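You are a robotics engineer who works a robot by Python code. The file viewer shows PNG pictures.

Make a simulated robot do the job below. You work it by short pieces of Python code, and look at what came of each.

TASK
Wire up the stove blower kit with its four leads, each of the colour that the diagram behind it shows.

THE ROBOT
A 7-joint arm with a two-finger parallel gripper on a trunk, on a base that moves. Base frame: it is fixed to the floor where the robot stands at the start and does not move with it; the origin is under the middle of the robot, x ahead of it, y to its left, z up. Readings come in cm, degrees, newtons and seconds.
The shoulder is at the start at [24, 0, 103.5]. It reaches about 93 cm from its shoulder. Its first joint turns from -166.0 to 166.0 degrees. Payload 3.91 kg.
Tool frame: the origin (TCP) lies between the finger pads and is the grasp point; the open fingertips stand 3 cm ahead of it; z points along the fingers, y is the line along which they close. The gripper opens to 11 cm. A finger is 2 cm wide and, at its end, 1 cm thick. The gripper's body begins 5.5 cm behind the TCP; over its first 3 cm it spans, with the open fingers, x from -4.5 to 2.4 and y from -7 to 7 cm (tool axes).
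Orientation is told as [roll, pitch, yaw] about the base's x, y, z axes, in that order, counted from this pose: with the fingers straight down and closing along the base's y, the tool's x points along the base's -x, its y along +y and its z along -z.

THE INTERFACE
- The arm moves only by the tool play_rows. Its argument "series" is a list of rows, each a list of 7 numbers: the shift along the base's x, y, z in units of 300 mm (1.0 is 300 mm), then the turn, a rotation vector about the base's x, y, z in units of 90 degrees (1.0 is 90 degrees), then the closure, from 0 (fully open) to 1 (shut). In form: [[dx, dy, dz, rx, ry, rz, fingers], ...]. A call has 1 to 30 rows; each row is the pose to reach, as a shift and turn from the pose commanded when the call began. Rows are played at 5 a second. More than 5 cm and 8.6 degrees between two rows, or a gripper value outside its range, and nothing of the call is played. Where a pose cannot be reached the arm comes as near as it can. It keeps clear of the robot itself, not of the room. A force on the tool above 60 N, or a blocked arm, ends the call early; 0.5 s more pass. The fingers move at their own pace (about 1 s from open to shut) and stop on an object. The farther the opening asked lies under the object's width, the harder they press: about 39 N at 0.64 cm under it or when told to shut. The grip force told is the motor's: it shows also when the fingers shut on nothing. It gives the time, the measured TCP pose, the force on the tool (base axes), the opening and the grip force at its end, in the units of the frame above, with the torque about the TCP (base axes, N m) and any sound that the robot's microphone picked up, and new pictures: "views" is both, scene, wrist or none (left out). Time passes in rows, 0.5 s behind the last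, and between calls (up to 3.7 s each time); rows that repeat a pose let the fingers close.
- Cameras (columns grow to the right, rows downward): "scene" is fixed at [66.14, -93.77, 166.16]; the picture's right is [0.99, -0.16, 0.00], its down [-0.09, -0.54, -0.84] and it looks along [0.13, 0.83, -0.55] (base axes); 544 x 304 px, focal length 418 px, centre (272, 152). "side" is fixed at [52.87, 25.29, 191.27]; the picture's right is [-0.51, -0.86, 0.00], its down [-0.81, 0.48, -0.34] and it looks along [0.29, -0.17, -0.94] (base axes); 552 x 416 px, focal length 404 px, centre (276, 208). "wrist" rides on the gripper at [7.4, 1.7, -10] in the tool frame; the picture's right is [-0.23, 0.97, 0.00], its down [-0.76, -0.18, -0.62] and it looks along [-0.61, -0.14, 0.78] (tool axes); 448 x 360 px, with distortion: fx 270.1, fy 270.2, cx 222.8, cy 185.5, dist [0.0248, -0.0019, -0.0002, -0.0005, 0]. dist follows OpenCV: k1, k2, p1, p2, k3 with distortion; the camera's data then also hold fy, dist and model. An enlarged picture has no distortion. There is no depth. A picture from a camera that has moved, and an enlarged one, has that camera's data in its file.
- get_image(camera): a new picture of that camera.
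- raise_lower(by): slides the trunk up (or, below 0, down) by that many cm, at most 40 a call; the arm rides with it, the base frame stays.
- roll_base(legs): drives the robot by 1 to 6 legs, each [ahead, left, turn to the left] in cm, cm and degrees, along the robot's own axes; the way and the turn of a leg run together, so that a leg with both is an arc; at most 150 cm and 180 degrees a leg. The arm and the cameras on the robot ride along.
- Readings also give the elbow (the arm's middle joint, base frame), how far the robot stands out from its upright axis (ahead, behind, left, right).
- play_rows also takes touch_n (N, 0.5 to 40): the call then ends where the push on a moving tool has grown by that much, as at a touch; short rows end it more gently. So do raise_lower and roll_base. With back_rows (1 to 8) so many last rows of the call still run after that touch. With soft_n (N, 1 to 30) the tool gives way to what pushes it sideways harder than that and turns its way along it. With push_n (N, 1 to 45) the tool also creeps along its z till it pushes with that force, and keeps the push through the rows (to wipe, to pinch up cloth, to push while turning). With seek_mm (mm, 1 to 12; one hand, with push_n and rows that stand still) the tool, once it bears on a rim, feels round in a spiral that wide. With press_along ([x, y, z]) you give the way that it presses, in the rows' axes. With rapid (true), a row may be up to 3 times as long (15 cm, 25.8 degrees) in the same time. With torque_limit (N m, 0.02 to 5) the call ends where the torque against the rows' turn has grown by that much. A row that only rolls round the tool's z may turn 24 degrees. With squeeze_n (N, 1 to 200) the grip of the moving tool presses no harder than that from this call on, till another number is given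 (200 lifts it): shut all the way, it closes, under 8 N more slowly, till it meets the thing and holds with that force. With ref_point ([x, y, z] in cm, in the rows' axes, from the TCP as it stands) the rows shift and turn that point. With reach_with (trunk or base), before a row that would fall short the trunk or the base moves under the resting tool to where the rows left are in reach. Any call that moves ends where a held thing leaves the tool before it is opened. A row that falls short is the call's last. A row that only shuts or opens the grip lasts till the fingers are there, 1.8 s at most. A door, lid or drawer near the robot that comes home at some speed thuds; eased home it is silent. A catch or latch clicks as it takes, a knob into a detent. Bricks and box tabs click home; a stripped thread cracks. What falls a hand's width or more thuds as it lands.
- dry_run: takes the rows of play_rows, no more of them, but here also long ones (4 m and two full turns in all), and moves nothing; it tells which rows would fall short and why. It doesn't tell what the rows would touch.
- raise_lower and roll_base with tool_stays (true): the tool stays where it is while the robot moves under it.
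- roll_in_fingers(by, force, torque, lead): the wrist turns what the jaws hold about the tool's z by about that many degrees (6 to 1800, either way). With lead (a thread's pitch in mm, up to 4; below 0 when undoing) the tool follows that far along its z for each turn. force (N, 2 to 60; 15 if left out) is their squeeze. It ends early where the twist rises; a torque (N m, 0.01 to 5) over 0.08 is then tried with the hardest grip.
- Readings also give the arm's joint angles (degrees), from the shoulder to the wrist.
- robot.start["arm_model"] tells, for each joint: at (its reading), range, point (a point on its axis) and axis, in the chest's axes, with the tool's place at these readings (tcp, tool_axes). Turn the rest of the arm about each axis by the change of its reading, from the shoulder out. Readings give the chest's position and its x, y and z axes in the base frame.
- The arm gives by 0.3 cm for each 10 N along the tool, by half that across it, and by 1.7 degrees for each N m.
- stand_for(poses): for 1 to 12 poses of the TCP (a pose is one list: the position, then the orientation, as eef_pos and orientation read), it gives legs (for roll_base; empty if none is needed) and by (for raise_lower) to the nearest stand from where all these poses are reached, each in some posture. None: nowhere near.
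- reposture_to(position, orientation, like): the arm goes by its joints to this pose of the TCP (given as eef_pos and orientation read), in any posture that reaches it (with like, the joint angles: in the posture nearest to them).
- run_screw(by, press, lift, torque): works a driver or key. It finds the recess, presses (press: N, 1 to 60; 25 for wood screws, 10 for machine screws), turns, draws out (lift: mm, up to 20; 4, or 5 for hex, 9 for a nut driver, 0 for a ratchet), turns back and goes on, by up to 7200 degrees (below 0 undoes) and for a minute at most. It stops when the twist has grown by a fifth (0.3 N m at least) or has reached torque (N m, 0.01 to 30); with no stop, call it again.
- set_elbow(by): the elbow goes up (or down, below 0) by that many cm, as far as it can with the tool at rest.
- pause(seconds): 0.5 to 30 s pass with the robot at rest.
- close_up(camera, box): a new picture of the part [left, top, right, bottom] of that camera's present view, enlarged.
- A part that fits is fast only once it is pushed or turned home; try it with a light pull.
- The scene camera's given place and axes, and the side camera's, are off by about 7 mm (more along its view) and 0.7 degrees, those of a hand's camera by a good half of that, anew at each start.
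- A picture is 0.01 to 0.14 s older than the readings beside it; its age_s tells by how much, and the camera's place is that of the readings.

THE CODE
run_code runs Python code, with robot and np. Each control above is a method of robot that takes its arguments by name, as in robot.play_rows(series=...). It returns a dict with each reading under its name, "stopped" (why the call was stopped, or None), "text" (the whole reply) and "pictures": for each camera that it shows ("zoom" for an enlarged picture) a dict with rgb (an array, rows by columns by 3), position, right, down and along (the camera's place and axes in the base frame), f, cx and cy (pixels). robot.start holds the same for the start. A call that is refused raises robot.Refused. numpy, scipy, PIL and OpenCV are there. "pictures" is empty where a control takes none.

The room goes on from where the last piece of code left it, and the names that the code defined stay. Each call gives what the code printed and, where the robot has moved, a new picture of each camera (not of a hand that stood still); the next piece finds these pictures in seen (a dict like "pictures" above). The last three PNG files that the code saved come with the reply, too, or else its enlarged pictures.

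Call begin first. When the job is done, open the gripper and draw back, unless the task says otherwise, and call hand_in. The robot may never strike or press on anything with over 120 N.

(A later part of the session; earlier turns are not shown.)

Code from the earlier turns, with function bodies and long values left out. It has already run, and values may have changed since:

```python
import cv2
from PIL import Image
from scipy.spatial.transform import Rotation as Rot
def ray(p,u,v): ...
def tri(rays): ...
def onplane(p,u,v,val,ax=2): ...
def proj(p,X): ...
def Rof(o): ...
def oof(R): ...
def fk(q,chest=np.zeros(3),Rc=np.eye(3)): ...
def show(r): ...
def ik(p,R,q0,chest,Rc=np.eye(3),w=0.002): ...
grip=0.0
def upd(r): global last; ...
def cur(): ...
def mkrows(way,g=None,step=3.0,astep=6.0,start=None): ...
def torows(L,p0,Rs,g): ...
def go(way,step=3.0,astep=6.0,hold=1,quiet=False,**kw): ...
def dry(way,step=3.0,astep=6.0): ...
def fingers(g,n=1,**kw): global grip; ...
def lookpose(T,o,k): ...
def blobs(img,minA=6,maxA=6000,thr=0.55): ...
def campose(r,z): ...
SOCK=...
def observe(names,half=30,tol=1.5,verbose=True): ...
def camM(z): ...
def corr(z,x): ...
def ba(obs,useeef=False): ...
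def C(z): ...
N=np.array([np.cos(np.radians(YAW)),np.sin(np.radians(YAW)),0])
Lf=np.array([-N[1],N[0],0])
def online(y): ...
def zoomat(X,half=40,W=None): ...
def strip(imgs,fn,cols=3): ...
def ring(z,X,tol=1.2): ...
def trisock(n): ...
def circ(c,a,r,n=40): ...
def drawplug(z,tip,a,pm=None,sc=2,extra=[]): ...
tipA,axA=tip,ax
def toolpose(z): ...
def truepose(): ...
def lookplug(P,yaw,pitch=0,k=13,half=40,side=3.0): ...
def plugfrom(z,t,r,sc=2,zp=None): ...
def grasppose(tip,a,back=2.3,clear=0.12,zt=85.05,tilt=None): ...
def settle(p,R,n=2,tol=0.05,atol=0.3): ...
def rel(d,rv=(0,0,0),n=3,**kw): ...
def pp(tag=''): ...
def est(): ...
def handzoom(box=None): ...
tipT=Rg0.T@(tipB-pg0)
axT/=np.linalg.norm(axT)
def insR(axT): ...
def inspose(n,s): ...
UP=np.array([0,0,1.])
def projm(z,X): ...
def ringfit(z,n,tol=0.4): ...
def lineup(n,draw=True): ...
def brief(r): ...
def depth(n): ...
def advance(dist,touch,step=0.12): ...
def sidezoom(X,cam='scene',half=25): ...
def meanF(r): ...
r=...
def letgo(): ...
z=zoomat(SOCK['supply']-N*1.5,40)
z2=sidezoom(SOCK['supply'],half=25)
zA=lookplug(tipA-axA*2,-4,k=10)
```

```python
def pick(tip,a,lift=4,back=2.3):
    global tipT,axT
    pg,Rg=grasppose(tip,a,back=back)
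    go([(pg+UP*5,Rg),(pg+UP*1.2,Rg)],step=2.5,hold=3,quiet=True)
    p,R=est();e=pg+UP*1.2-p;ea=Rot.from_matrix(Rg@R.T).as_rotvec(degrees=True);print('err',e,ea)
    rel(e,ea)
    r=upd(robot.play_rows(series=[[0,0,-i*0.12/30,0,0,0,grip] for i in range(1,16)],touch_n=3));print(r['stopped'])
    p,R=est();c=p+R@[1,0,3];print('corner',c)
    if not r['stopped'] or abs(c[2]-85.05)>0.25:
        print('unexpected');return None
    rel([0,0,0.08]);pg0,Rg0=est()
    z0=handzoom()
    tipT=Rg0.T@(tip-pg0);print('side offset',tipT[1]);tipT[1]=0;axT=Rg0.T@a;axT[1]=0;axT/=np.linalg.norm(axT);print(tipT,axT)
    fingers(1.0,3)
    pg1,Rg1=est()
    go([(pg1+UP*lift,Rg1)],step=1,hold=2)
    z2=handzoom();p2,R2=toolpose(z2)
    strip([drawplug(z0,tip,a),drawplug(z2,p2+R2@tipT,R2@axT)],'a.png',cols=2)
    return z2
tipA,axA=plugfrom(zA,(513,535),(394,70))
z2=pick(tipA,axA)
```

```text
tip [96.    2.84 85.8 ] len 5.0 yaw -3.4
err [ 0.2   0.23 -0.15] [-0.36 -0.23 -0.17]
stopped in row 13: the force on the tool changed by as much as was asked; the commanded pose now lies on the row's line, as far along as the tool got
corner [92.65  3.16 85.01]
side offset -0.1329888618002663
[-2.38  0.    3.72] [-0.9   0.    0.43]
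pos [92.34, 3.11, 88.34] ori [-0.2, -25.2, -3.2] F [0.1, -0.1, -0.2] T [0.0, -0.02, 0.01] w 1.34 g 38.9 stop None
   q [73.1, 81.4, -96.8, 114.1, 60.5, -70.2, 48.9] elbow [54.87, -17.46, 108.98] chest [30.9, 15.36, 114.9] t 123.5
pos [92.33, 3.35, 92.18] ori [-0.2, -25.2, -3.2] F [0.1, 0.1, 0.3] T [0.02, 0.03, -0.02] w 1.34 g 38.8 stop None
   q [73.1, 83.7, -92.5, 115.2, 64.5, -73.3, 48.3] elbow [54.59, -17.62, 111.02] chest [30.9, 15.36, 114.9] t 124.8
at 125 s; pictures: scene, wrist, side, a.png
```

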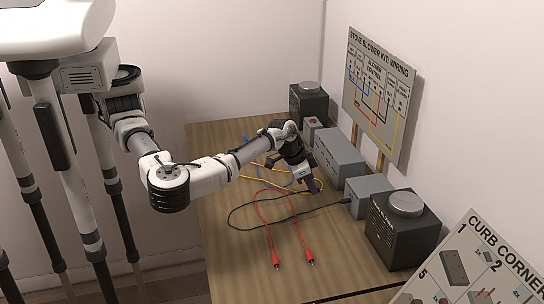

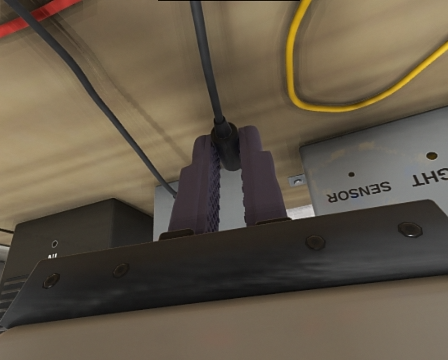

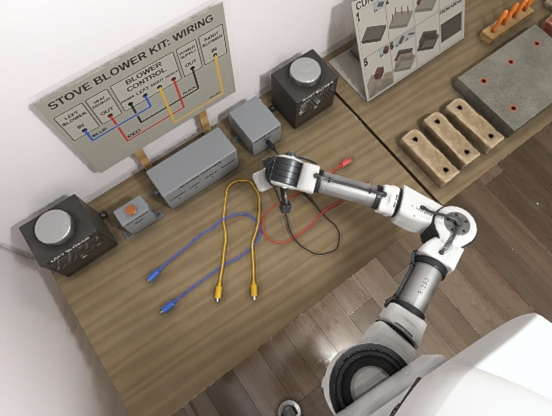

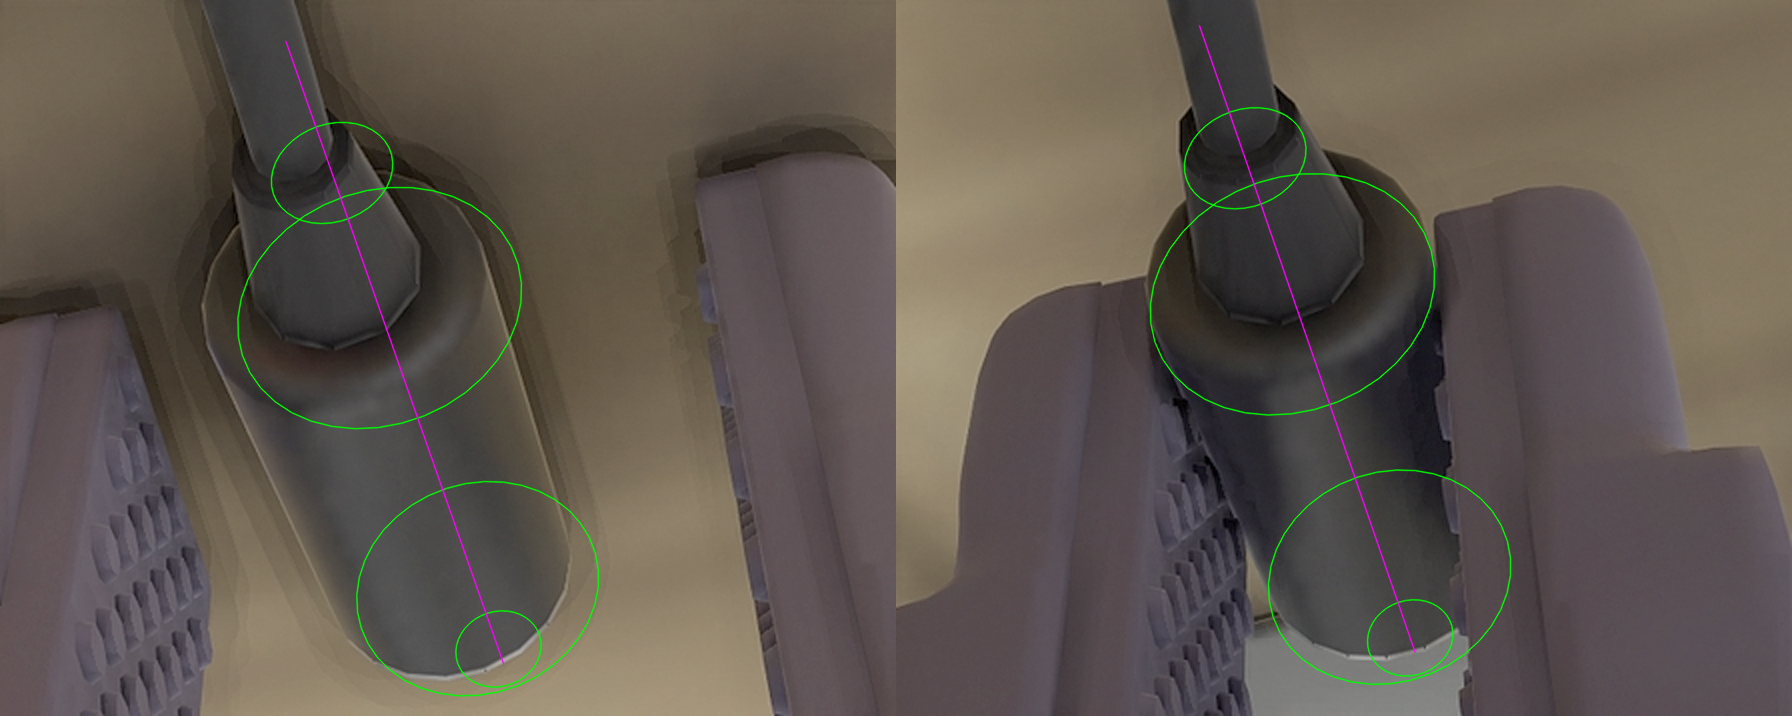

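```python
def fixheight(h=2.47,along=0):
    global tipT
    dn=np.array([axT[2],0,-axT[0]]);tipT=tipT+dn*(h-tipT@dn)+axT*along;print(tipT)
fixheight()
def carry(n,via=[],step=2.0):
    p,R=inspose(n,2.0)
    go(via+[(p-N*3+UP*3,R),(p-N*1+UP*0.5,R),(p,R)],step=step,hold=3)
    pt,Rt=est();ea=Rot.from_matrix(R@Rt.T).as_rotvec(degrees=True)
    e,gap=lineup(n,False)
    d=np.cross(np.radians(ea),Rt@tipT)
    rel(e+N*(gap-1.5)-d,ea)
    e,gap=lineup(n,False)
    if np.linalg.norm(e)>0.06:
        rel(e*0.8)
    return lineup(n)
p,R=cur()
e,gap=carry('power',[(p+[-2,3,2.5],R)])
```

```text
[-2.33  0.    3.82]
pos [94.58, 26.72, 91.77] ori [0.3, -25.2, 5.7] F [-0.1, -0.2, -0.4] T [-0.03, 0.01, 0.02] w 1.34 g 38.2 stop None
   q [43.1, 83.9, -92.9, 111.2, 60.6, -78.2, 65.2] elbow [69.41, -6.4, 111.26] chest [30.9, 15.36, 114.88] t 128.9
by map: gap 2.14 left 0.24 up -0.11 | by eye: left 0.03 up -0.23 score 19.8 axis [-0.  0. -0.]
by map: gap 1.61 left 0.28 up 0.07 | by eye: left 0.06 up 0.04 score 21.5 axis [-0.  0. -0.]
by map: gap 1.43 left 0.04 up 0.13 | by eye: left -0.06 up 0.09 score 26.5 axis [-0.  0. -0.]
at 130 s; pictures: scene, wrist, side, a.png
```

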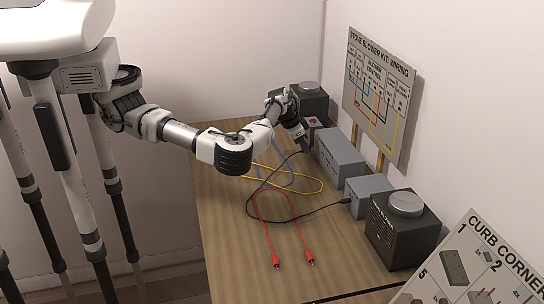

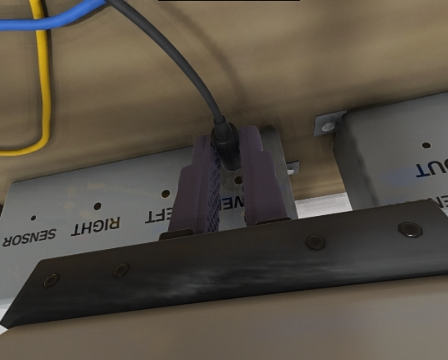

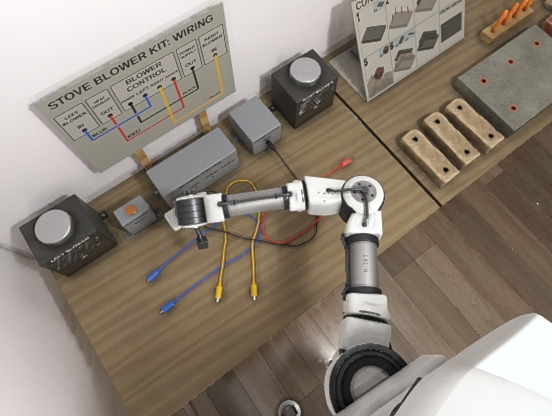

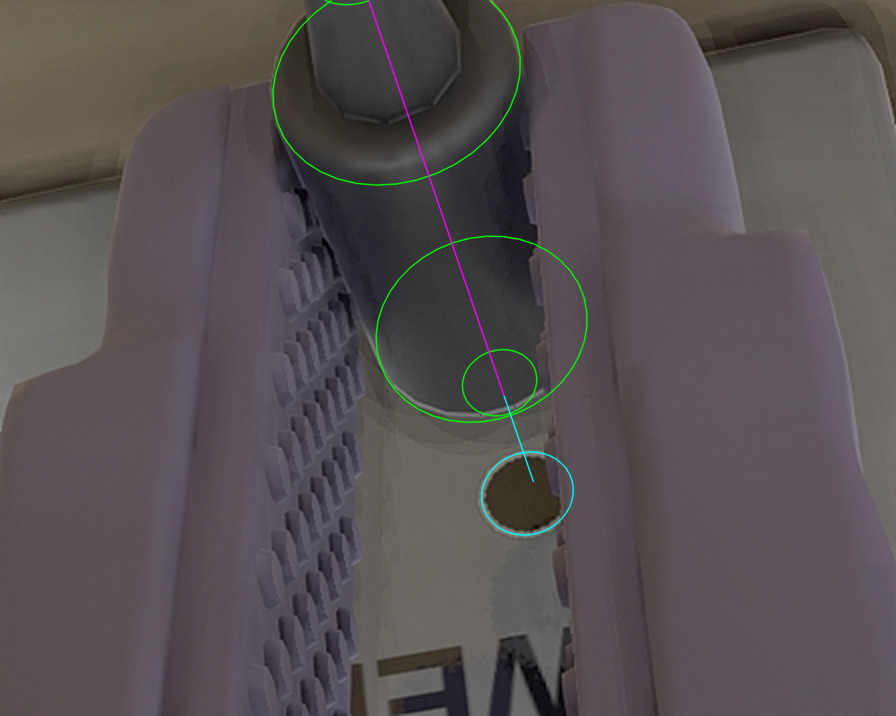

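```python
def insert(n,gap):
    r=advance(gap+0.9,4);d=depth(n)
    if d<0.3:
        print('on the rim');return False
    r=advance(max(0.5,1.0-d)+0.55,20,step=0.08);d=depth(n)
    return True
def pulltest(n):
    f=meanF(rel([0,0,0],n=3))@N;print('F',round(f,1))
    if f<-1: r=rel(N*max(f*0.032,-0.7),n=4);print('F',round(meanF(r)@N,1),end=' ');depth(n)
    for i in range(8):
        r=rel(-N*0.06,n=4);f=meanF(r)@N;print('F',round(f,1),end=' ');d=depth(n)
        if 'heard' in r['text']: brief(r)
        if f>2.0: return True
    return False
def views(n):
    z=handzoom([180,125,280,205]);z2=sidezoom(SOCK[n]);strip([z['rgb'],z2['rgb']],'a.png')
rel(e*0.8)
ok=insert('power',gap)
if ok: print(pulltest('power'))
views('power')
```

```text
['eef_pos: [96.55, 26.86, 91.23]', 'orientation: [0.1, -25.4, 5.6]', 'contact_force: [0.7, -0.9, 1.3]', 'ft_torque: [-0.04, -0.11, -0.07]', 'grip_width: 1.34', "stopped in row 14: the force on the tool changed by as much as was asked; the commanded pose now lies on the row's line, as far along as the tool got"]
depth -0.09 left -0.17 up -0.11
on the rim
at 134 s; pictures: scene, wrist, side, a.png
```

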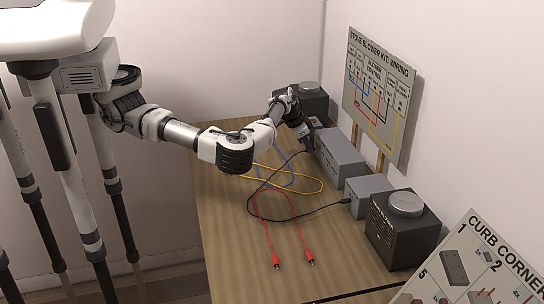

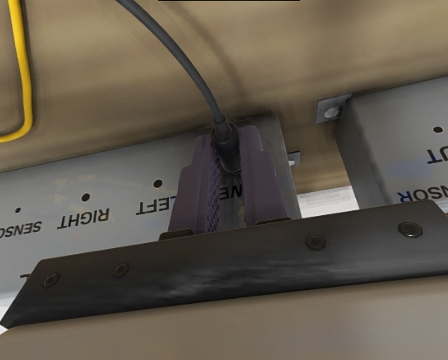

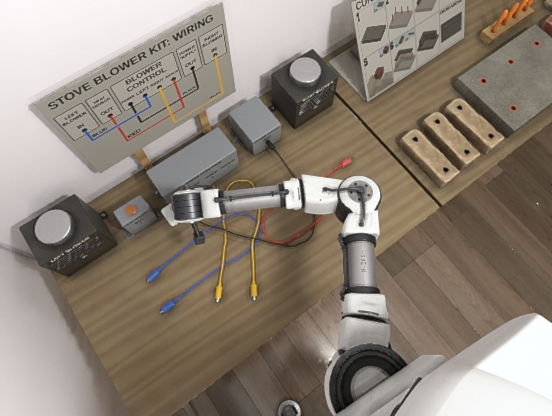

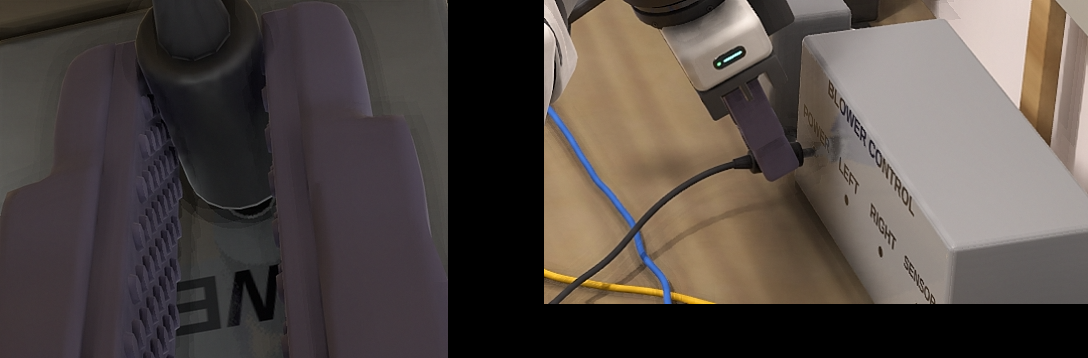

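```python
r=rel([0,0,0],n=6);brief(r)
z=handzoom([140,125,280,237]);pt,Rt=toolpose(z);tip=pt+Rt@tipT
s,X,rr=ringfit(z,'left');X2=X+SOCK['power']-SOCK['left'];print(s,X-SOCK['left'],(X2-tip)@N,(X2-tip)@Lf,(X2-tip)[2])
Image.fromarray(drawplug(z,tip,Rt@axT,extra=[circ(X,N,rr),circ(X2,N,rr)])).save('a.png')
z2=sidezoom(SOCK['power'],half=12)
Image.fromarray(cv2.resize(z2['rgb'],None,fx=2,fy=2,interpolation=cv2.INTER_CUBIC)).save('b.png')
```

```text
['eef_pos: [96.54, 26.87, 91.23]', 'orientation: [0.1, -25.4, 5.6]', 'contact_force: [0.1, -0.9, 2.3]', 'mean force: [0.14, -1.01, 2.16]', 'ft_torque: [-0.01, -0.11, -0.07]', 'grip_width: 1.34']
35.535030067473194 [ 0.02 -0.25 -0.11] 0.09138450032455359 -0.08190633028239576 -0.09709663355125997
at 136 s; pictures: scene, wrist, side, a.png, b.png
```

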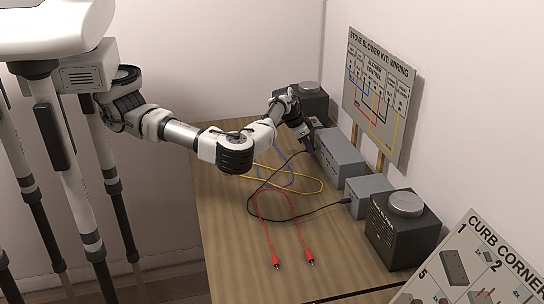

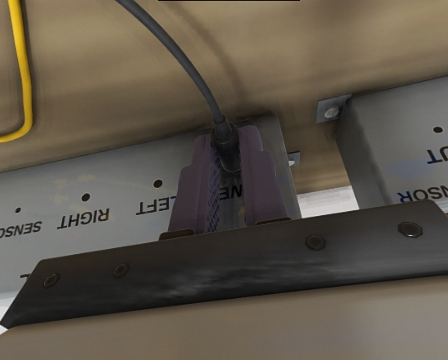

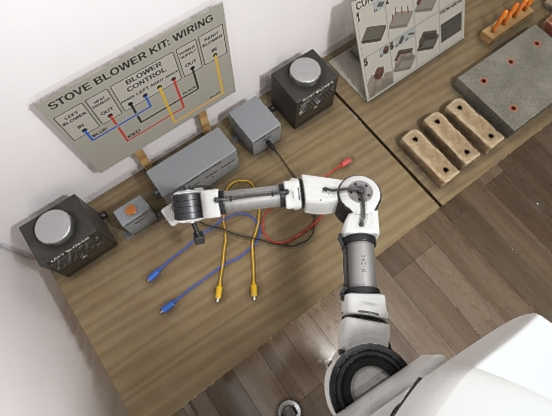

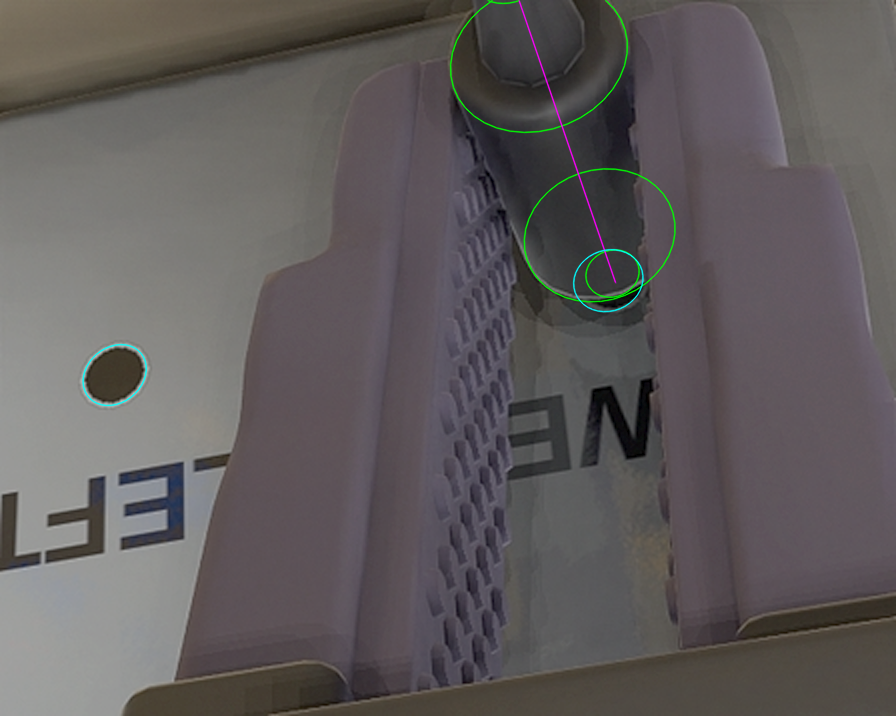

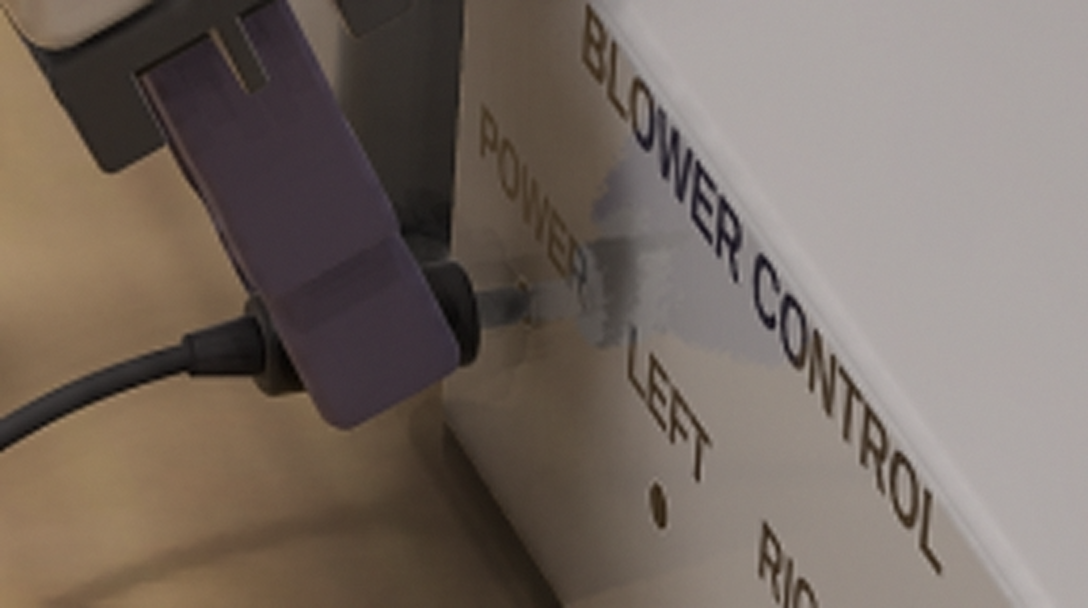

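```python
def nullside(k=0.04):
    f=meanF(rel([0,0,0],n=4));fl=f-N*(f@N);r=rel(fl*k,n=4);print('side',fl,'->',meanF(r))
nullside()
advance(0.9,5,step=0.08);d=depth('power');nullside()
views('power')
```

```text
side [ 0.1  -0.97  2.64] -> [-0.38  0.09  0.28]
['eef_pos: [96.97, 26.95, 91.6]', 'orientation: [-0.1, -25.0, 5.8]', 'contact_force: [-1.4, -0.2, 0.6]', 'ft_torque: [0.0, 0.01, 0.0]', 'grip_width: 1.34', "stopped in row 8: the force on the tool changed by as much as was asked; the commanded pose now lies on the row's line, as far along as the tool got"]
depth 0.27 left -0.12 up 0.04
side [ 0.03 -0.3  -1.63] -> [-0.59 -0.19 -0.46]
at 141 s; pictures: scene, wrist, side, a.png
```

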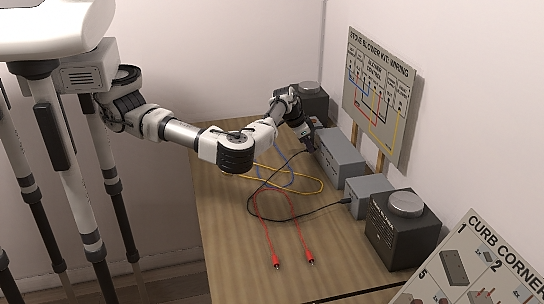

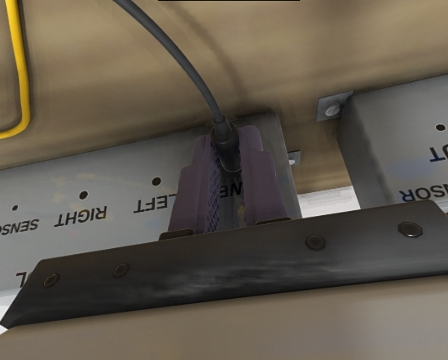

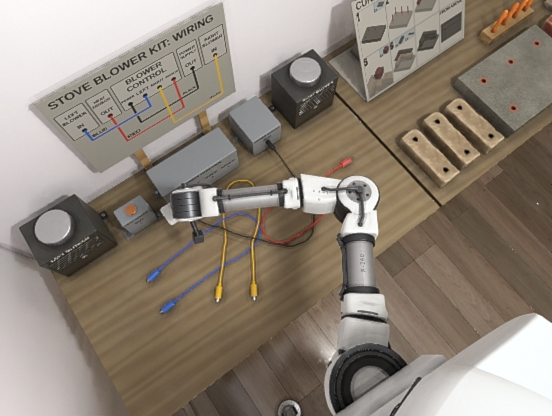

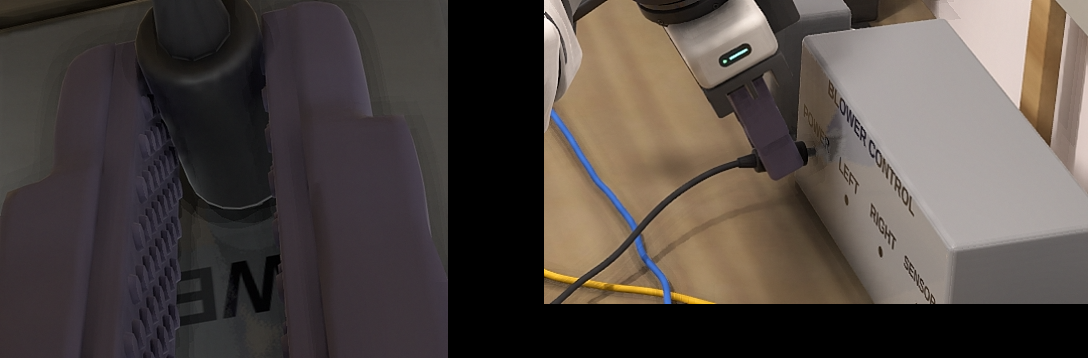

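```python
r=advance(1.1,20,step=0.08);depth('power')
if 'snap' in r['text']: print(pulltest('power'))
views('power')
```

```text
['eef_pos: [97.56, 27.01, 91.64]', 'orientation: [-0.1, -24.5, 5.8]', 'contact_force: [-9.7, -1.7, 1.6]', 'ft_torque: [-0.04, 0.16, -0.03]', 'grip_width: 1.34', 'heard: snap']
depth 0.97 left -0.15 up 0.02
F -9.7
F -3.2 depth 0.96 left -0.13 up 0.00
F -0.2 depth 0.91 left -0.21 up 0.02
F 0.8 depth 0.91 left -0.22 up 0.03
F 0.0 depth 0.91 left -0.21 up 0.03
F 2.8 depth 0.90 left -0.22 up 0.03
True
at 150 s; pictures: scene, wrist, side, a.png
```

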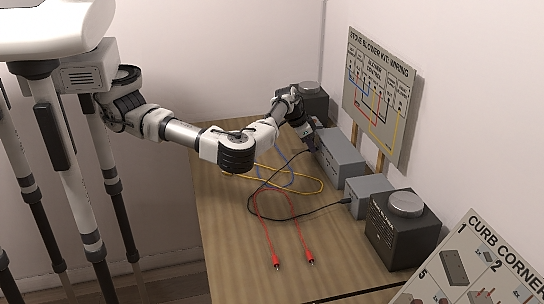

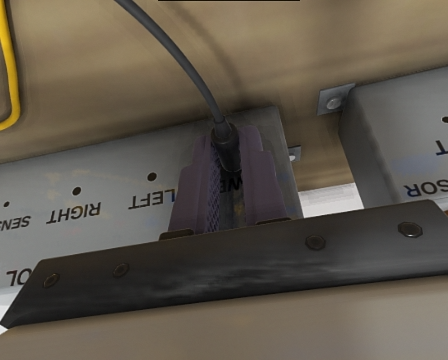

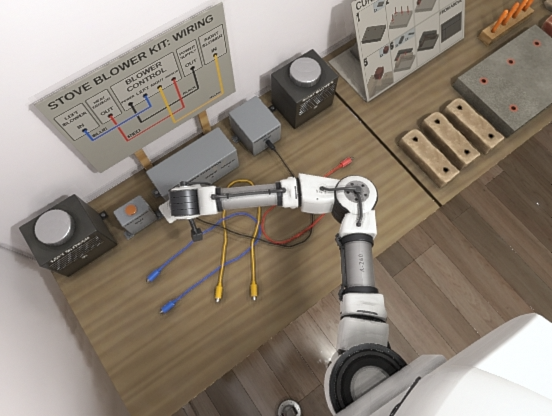

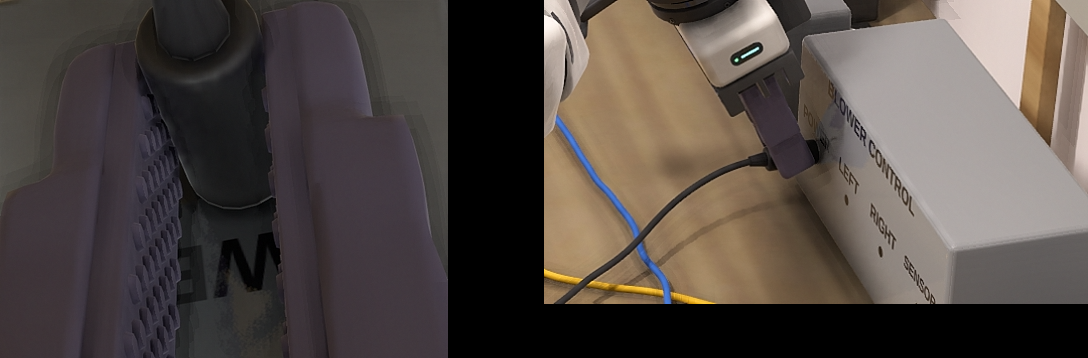

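```python
letgo()
z=zoomat(SOCK['power']-N*1.5,40);z2=sidezoom(SOCK['power'],half=25)
strip([z['rgb'],z2['rgb']],'a.png')
go([([80,20,108],[0,-10,0]),([72,-12,112],[0,-10,-30])])
z=robot.close_up(camera='side',box=[120,110,390,320])['pictures']['zoom']
Image.fromarray(cv2.resize(z['rgb'],None,fx=2,fy=2,interpolation=cv2.INTER_CUBIC)).save('b.png')
```

```text
F [-5.16 -2.01  0.78]
F [-2.62 -0.52 -0.07]
pos [97.54, 26.99, 91.62] ori [-0.3, -24.8, 5.9] F [-1.3, -1.0, 0.3] T [-0.01, 0.0, 0.04] w 3.06 g 0.2 stop None
   q [40.0, 83.1, -91.7, 104.5, 61.1, -77.7, 61.4] elbow [70.46, -4.88, 110.5] chest [30.86, 15.28, 114.87] t 152.5
pos [92.56, 26.51, 98.36] ori [-0.3, -25.0, 5.8] F [1.1, 0.2, -0.4] T [-0.01, 0.03, -0.01] w 3.06 g 0.1 stop None
   q [44.2, 87.0, -86.2, 115.3, 66.1, -84.3, 65.6] elbow [69.3, -7.3, 113.97] chest [30.97, 15.26, 115.81] t 154.7
pos [72.2, -11.93, 112.09] ori [0.4, -10.1, -30.2] F [0.3, 0.4, -0.1] T [0.0, -0.01, -0.02] w 3.06 g 0.0 stop None
   q [104.4, 99.5, -68.3, 121.2, 102.1, -96.3, 50.0] elbow [34.98, -19.8, 122.84] chest [30.96, 15.27, 115.79] t 158.9
at 159 s; pictures: scene, wrist, side, a.png, b.png
```

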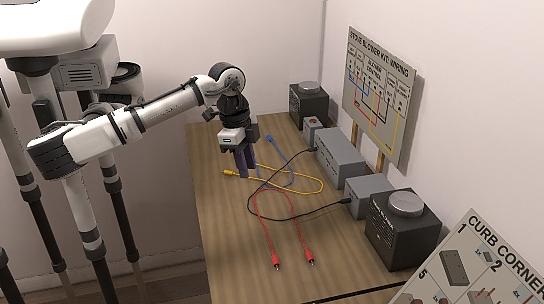

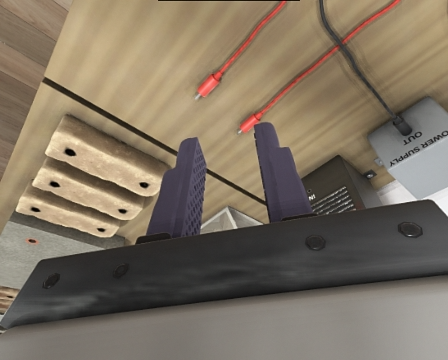

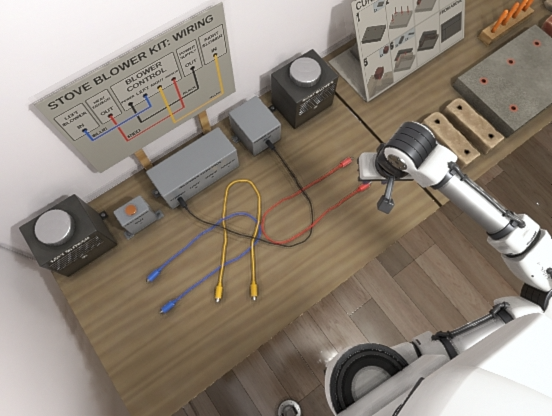

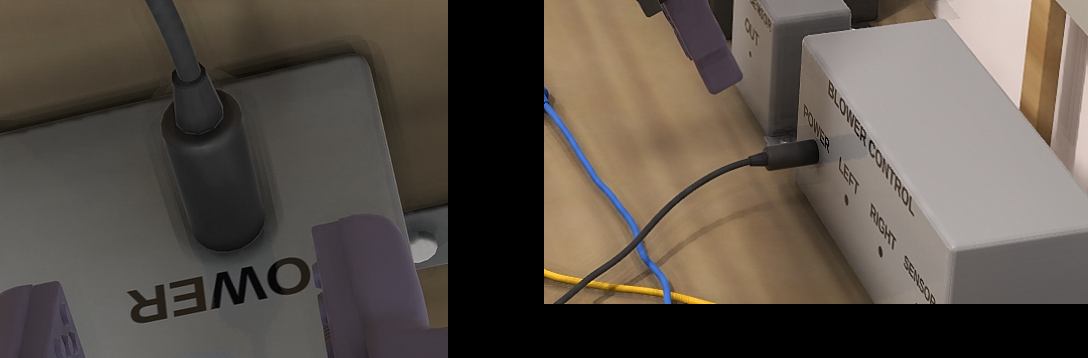

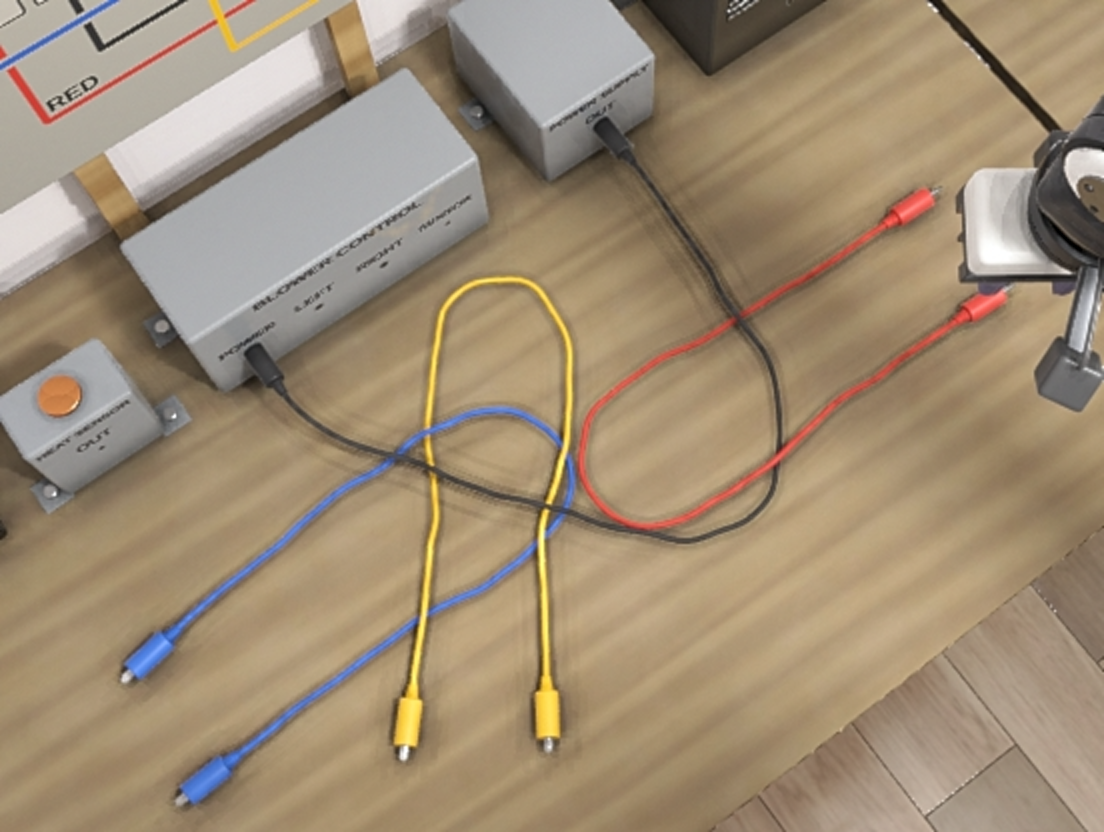

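```python
go([([80,20,106],[0,-5,40]),([83,36,100],[0,0,95])])
z=lookplug([85.8,43.5,85.8],95,k=10,half=45)
Image.fromarray(drawplug(z,None,None)).save('a.png')
```

```text
pos [82.85, 36.01, 100.27] ori [-0.3, -0.1, 95.1] F [0.2, -0.5, -0.5] T [-0.01, 0.03, -0.01] w 3.06 g 0.1 stop None
   q [29.5, 95.7, -86.3, 110.2, 96.5, -91.3, -14.0] elbow [73.57, 0.75, 119.44] chest [30.81, 15.35, 115.59] t 163.9
pos [85.73, 40.18, 94.84] ori [0.0, 0.0, 95.2] F [0.3, 1.2, 1.2] T [-0.02, 0.01, 0.0] w 3.06 g 0.1 stop None
   q [21.7, 91.1, -92.0, 100.7, 90.7, -87.8, -15.9] elbow [75.61, 5.51, 116.71] chest [30.87, 15.35, 116.04] t 165.1
at 165 s; pictures: scene, wrist, side, a.png
```

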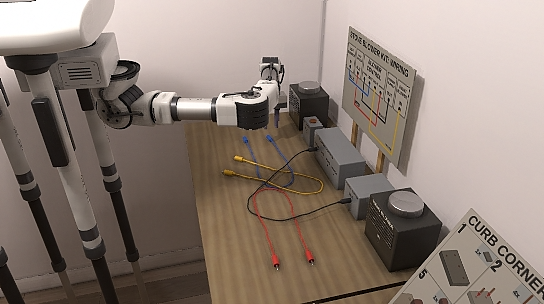

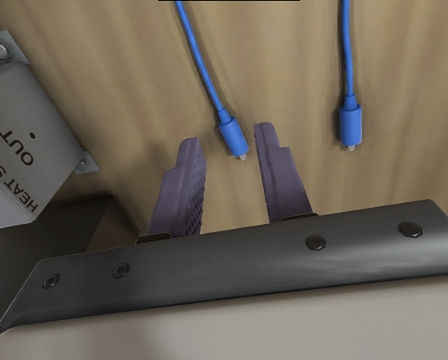

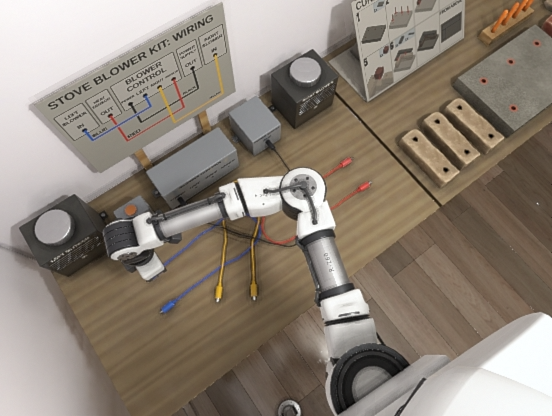

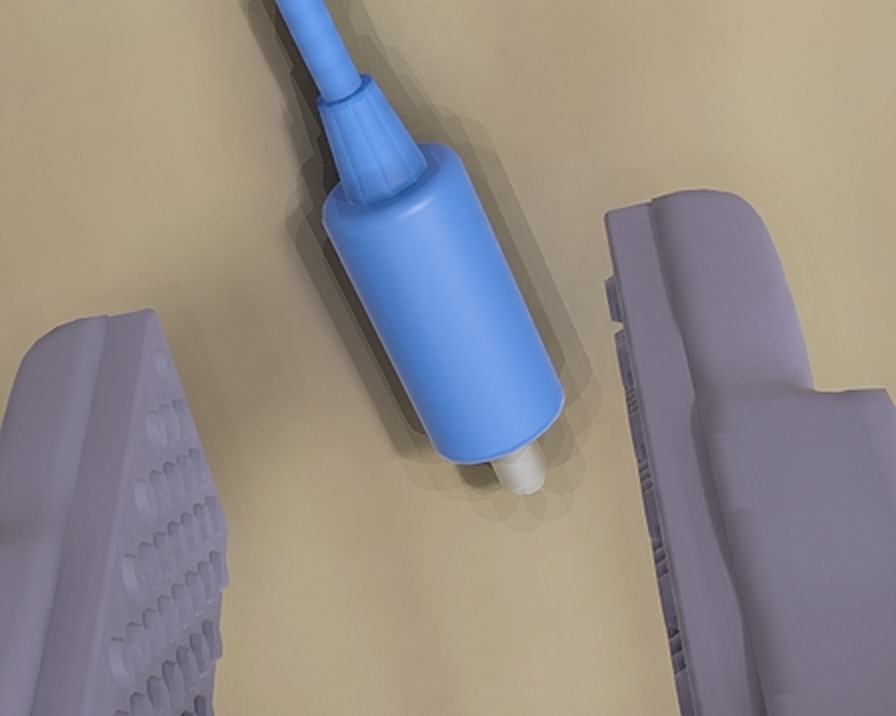

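```python
tp,a=plugfrom(z,(529,490),(344,89))
Image.fromarray(drawplug(z,tp,a)).save('b.png')
z2=pick(tp,a)
if z2 is not None:
    fixheight();p2,R2=toolpose(z2);Image.fromarray(drawplug(z2,p2+R2@tipT,R2@axT)).save('a.png')
```

```text
tip [85.12 45.2  85.8 ] len 5.01 yaw 105.4
err [-0.27  0.38 -0.12] [ 0.3  -0.26 -0.09]
stopped in row 13: the force on the tool changed by as much as was asked; the commanded pose now lies on the row's line, as far along as the tool got
corner [85.9  42.06 84.94]
side offset -0.08700113828842501
[-2.29  0.    3.61] [-0.9   0.    0.43]
pos [85.94, 41.67, 88.04] ori [-0.4, -25.0, 105.7] F [0.2, 0.0, 0.3] T [0.03, 0.0, -0.02] w 1.35 g 39.0 stop None
   q [30.8, 75.0, -91.1, 100.5, 89.9, -71.3, -38.0] elbow [72.5, 0.76, 106.82] chest [30.81, 15.39, 116.06] t 172.9
pos [86.01, 41.78, 92.17] ori [-0.4, -25.0, 105.7] F [0.4, -0.4, -0.6] T [0.02, -0.01, -0.03] w 1.35 g 39.0 stop None
   q [30.3, 77.4, -87.2, 101.5, 92.5, -74.5, -36.4] elbow [72.89, 0.8, 108.44] chest [30.81, 15.4, 116.06] t 174.4
[-2.21  0.    3.78]
at 174 s; pictures: scene, wrist, side, b.png, a.png
```

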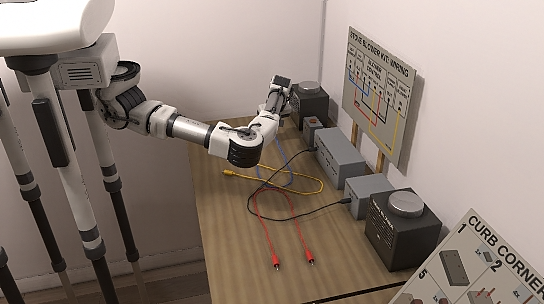

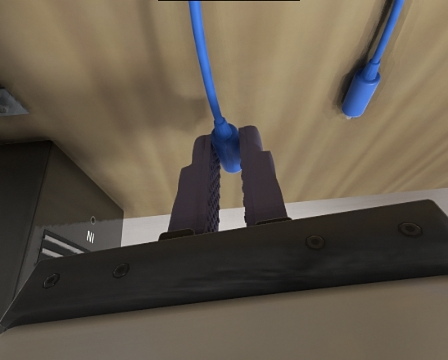

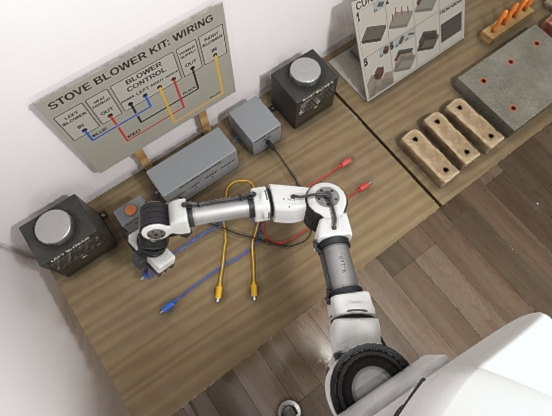

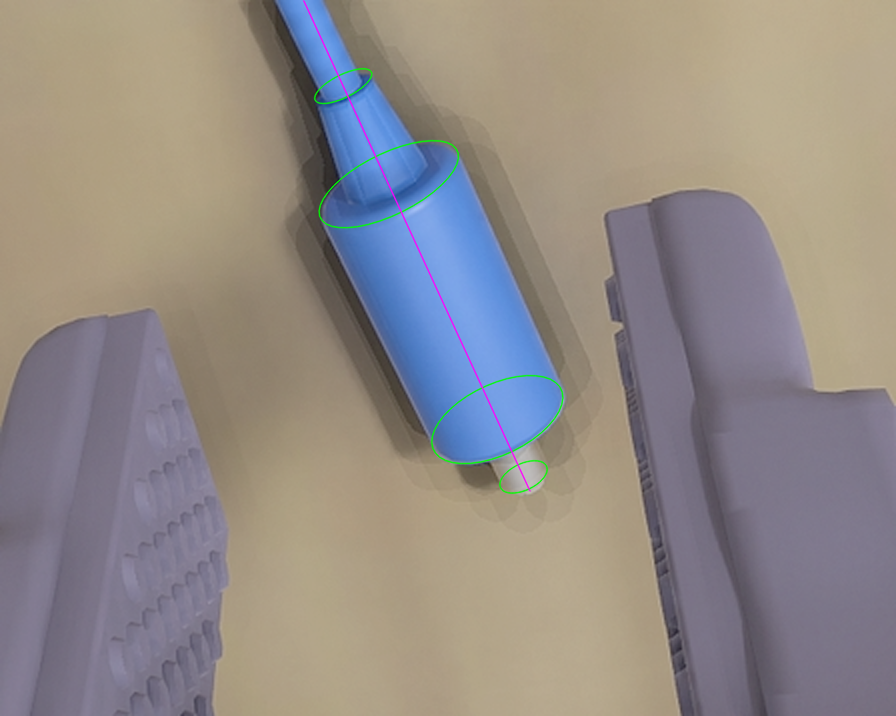

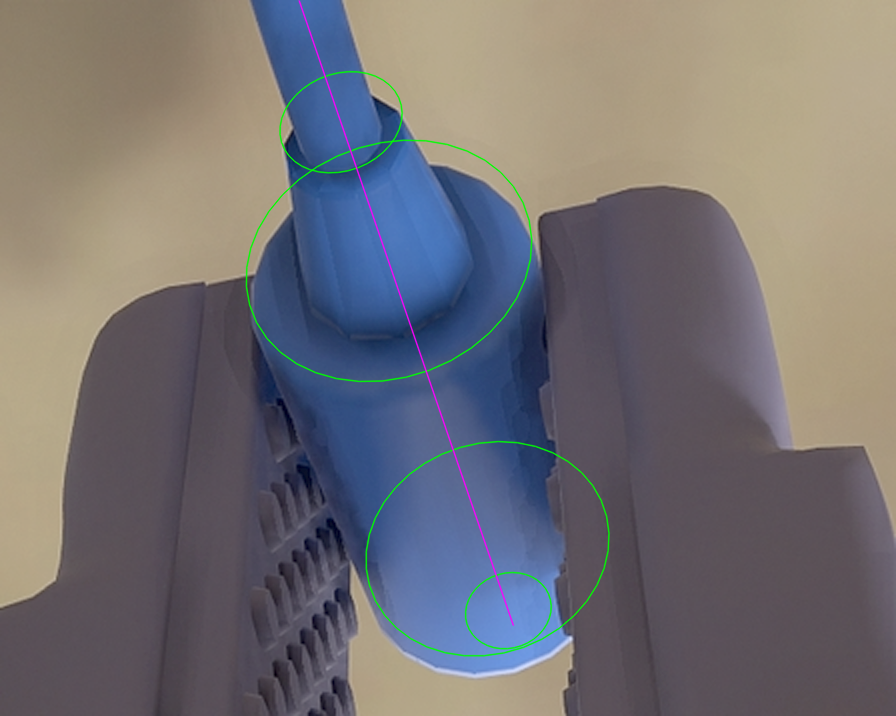

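```python
def shiftpx(px):
    global tipT
    tipT=tipT+px/189*np.array([-0.84,0,-0.54]);print(tipT)
shiftpx(20)
def carry(n,via=[],step=2.0):
    p,R=inspose(n,2.0)
    r=go(via+[(p-N*3+UP*3,R),(p-N*1+UP*0.5,R),(p,R)],step=step,hold=3,touch_n=4)
    if r['stopped']: return None,None
    pt,Rt=est();ea=Rot.from_matrix(R@Rt.T).as_rotvec(degrees=True)
    e,gap=lineup(n,False)
    d=np.cross(np.radians(ea),Rt@tipT)
    rel(e+N*(gap-1.5)-d,ea)
    e,gap=lineup(n,False)
    if np.linalg.norm(e)>0.08:
        rel(e*0.6)
    return lineup(n)
e,gap=carry('left',[([86,38,96],[0,-25,75]),([87,28,97],[0,-25,25]),([89,21,97],[0,-25,5.7])])
```

```text
[-2.29  0.    3.72]
pos [95.11, 21.49, 91.46] ori [0.1, -25.5, 5.4] F [-1.0, 0.2, -0.1] T [0.01, 0.03, -0.02] w 1.35 g 38.7 stop None
   q [50.2, 80.0, -92.1, 111.9, 58.5, -77.7, 58.5] elbow [66.32, -9.47, 109.59] chest [30.83, 15.13, 115.84] t 188.2
by map: gap 2.24 left 0.03 up -0.26 | by eye: left -0.13 up -0.21 score 25.3 axis [ 0. -0.  0.]
by map: gap 1.35 left 0.27 up 0.01 | by eye: left 0.09 up -0.03 score 21.2 axis [ 0. -0.  0.]
by map: gap 1.27 left 0.13 up 0.09 | by eye: left 0.08 up 0.13 score 21.0 axis [ 0. -0.  0.]
at 190 s; pictures: scene, wrist, side, a.png
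```

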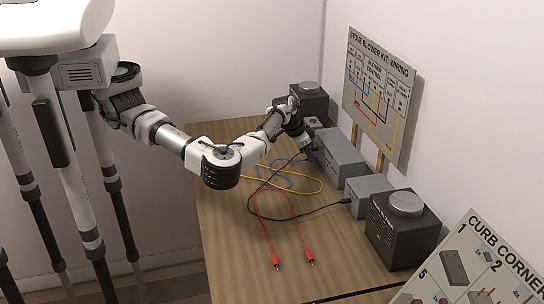

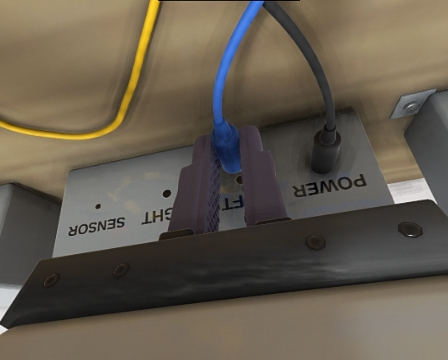

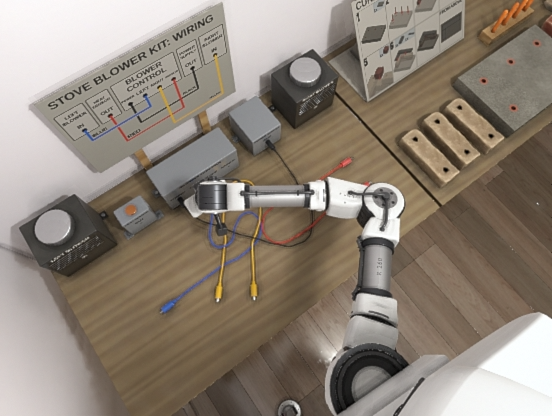

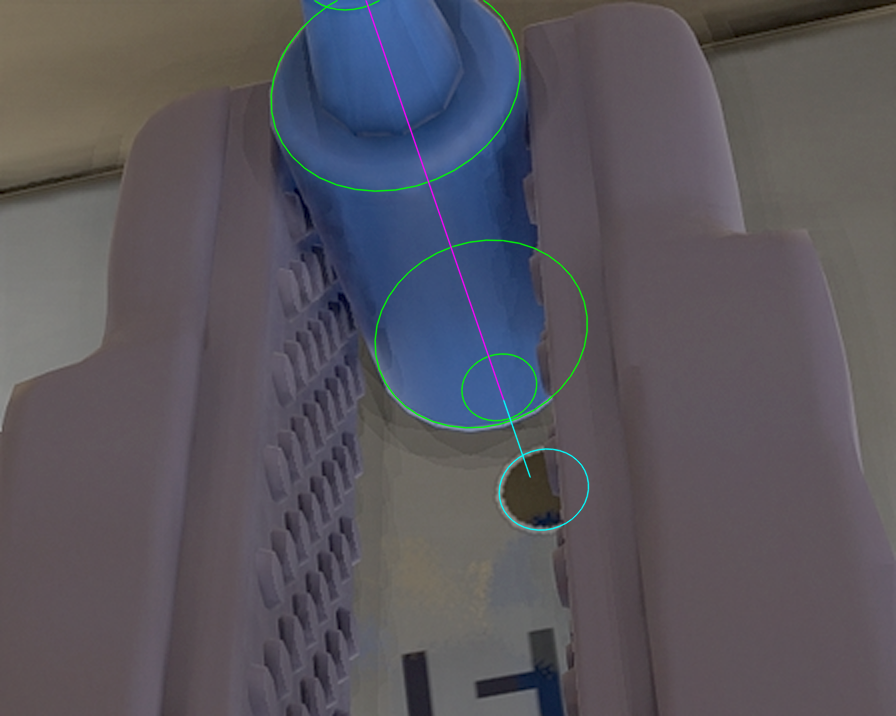

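```python
def insert(n,gap):
    r=advance(gap+0.9,4);d=depth(n)
    for i in range(3):
        nullside()
        if d>0.35: break
        d0=d
        r=advance(0.9,5,step=0.08);d=depth(n)
        if 'snap' in r['text']: break
        if d>0.22 and d-d0<0.12: break
    if d<0.22:
        print('on the rim');return False
    if 'snap' not in r['text']:
        r=advance(1.1,20,step=0.08);d=depth(n)
    return 'snap' in r['text']
rel(Lf*0.06+UP*0.07)
ok=insert('left',gap)
if ok: print(pulltest('left'))
views('left')
```

```text
['eef_pos: [97.16, 21.64, 91.33]', 'orientation: [-0.3, -25.6, 5.6]', 'contact_force: [0.7, -0.3, 3.3]', 'ft_torque: [-0.02, -0.11, 0.0]', 'grip_width: 1.35', "stopped in row 13: the force on the tool changed by as much as was asked; the commanded pose now lies on the row's line, as far along as the tool got"]
depth -0.06 left -0.04 up 0.03
side [ 0.06 -0.64  2.42] -> [-0.33 -0.45 -0.01]
['eef_pos: [97.44, 21.7, 91.3]', 'orientation: [-0.4, -25.3, 5.5]', 'contact_force: [-0.5, -1.6, -1.2]', 'ft_torque: [-0.04, 0.06, -0.06]', 'grip_width: 1.35', "stopped in row 6: the force on the tool changed by as much as was asked; the commanded pose now lies on the row's line, as far along as the tool got"]
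depth 0.23 left -0.14 up -0.06
side [ 0.25 -2.52 -0.57] -> [ 2.63 -1.38 -0.6 ]
['eef_pos: [97.45, 21.66, 91.3]', 'orientation: [-0.1, -25.4, 5.9]', 'contact_force: [-0.2, 1.7, -1.4]', 'ft_torque: [0.06, 0.01, 0.04]', 'grip_width: 1.35', "stopped in row 5: the force on the tool changed by as much as was asked; the commanded pose now lies on the row's line, as far along as the tool got"]
depth 0.23 left -0.05 up 0.01
['eef_pos: [98.03, 21.66, 91.35]', 'orientation: [0.0, -24.6, 5.9]', 'contact_force: [-12.5, 0.5, 0.3]', 'ft_torque: [0.0, 0.32, 0.03]', 'grip_width: 1.35', 'heard: snap']
depth 0.84 left -0.11 up -0.05
F -12.2
F -4.4 depth 0.79 left -0.08 up -0.04
F -1.6 depth 0.79 left -0.08 up -0.04
F -1.6 depth 0.87 left -0.05 up -0.01
F 1.5 depth 0.83 left -0.07 up -0.01
F 4.2 depth 0.88 left -0.14 up -0.03
True
at 208 s; pictures: scene, wrist, side, a.png
```

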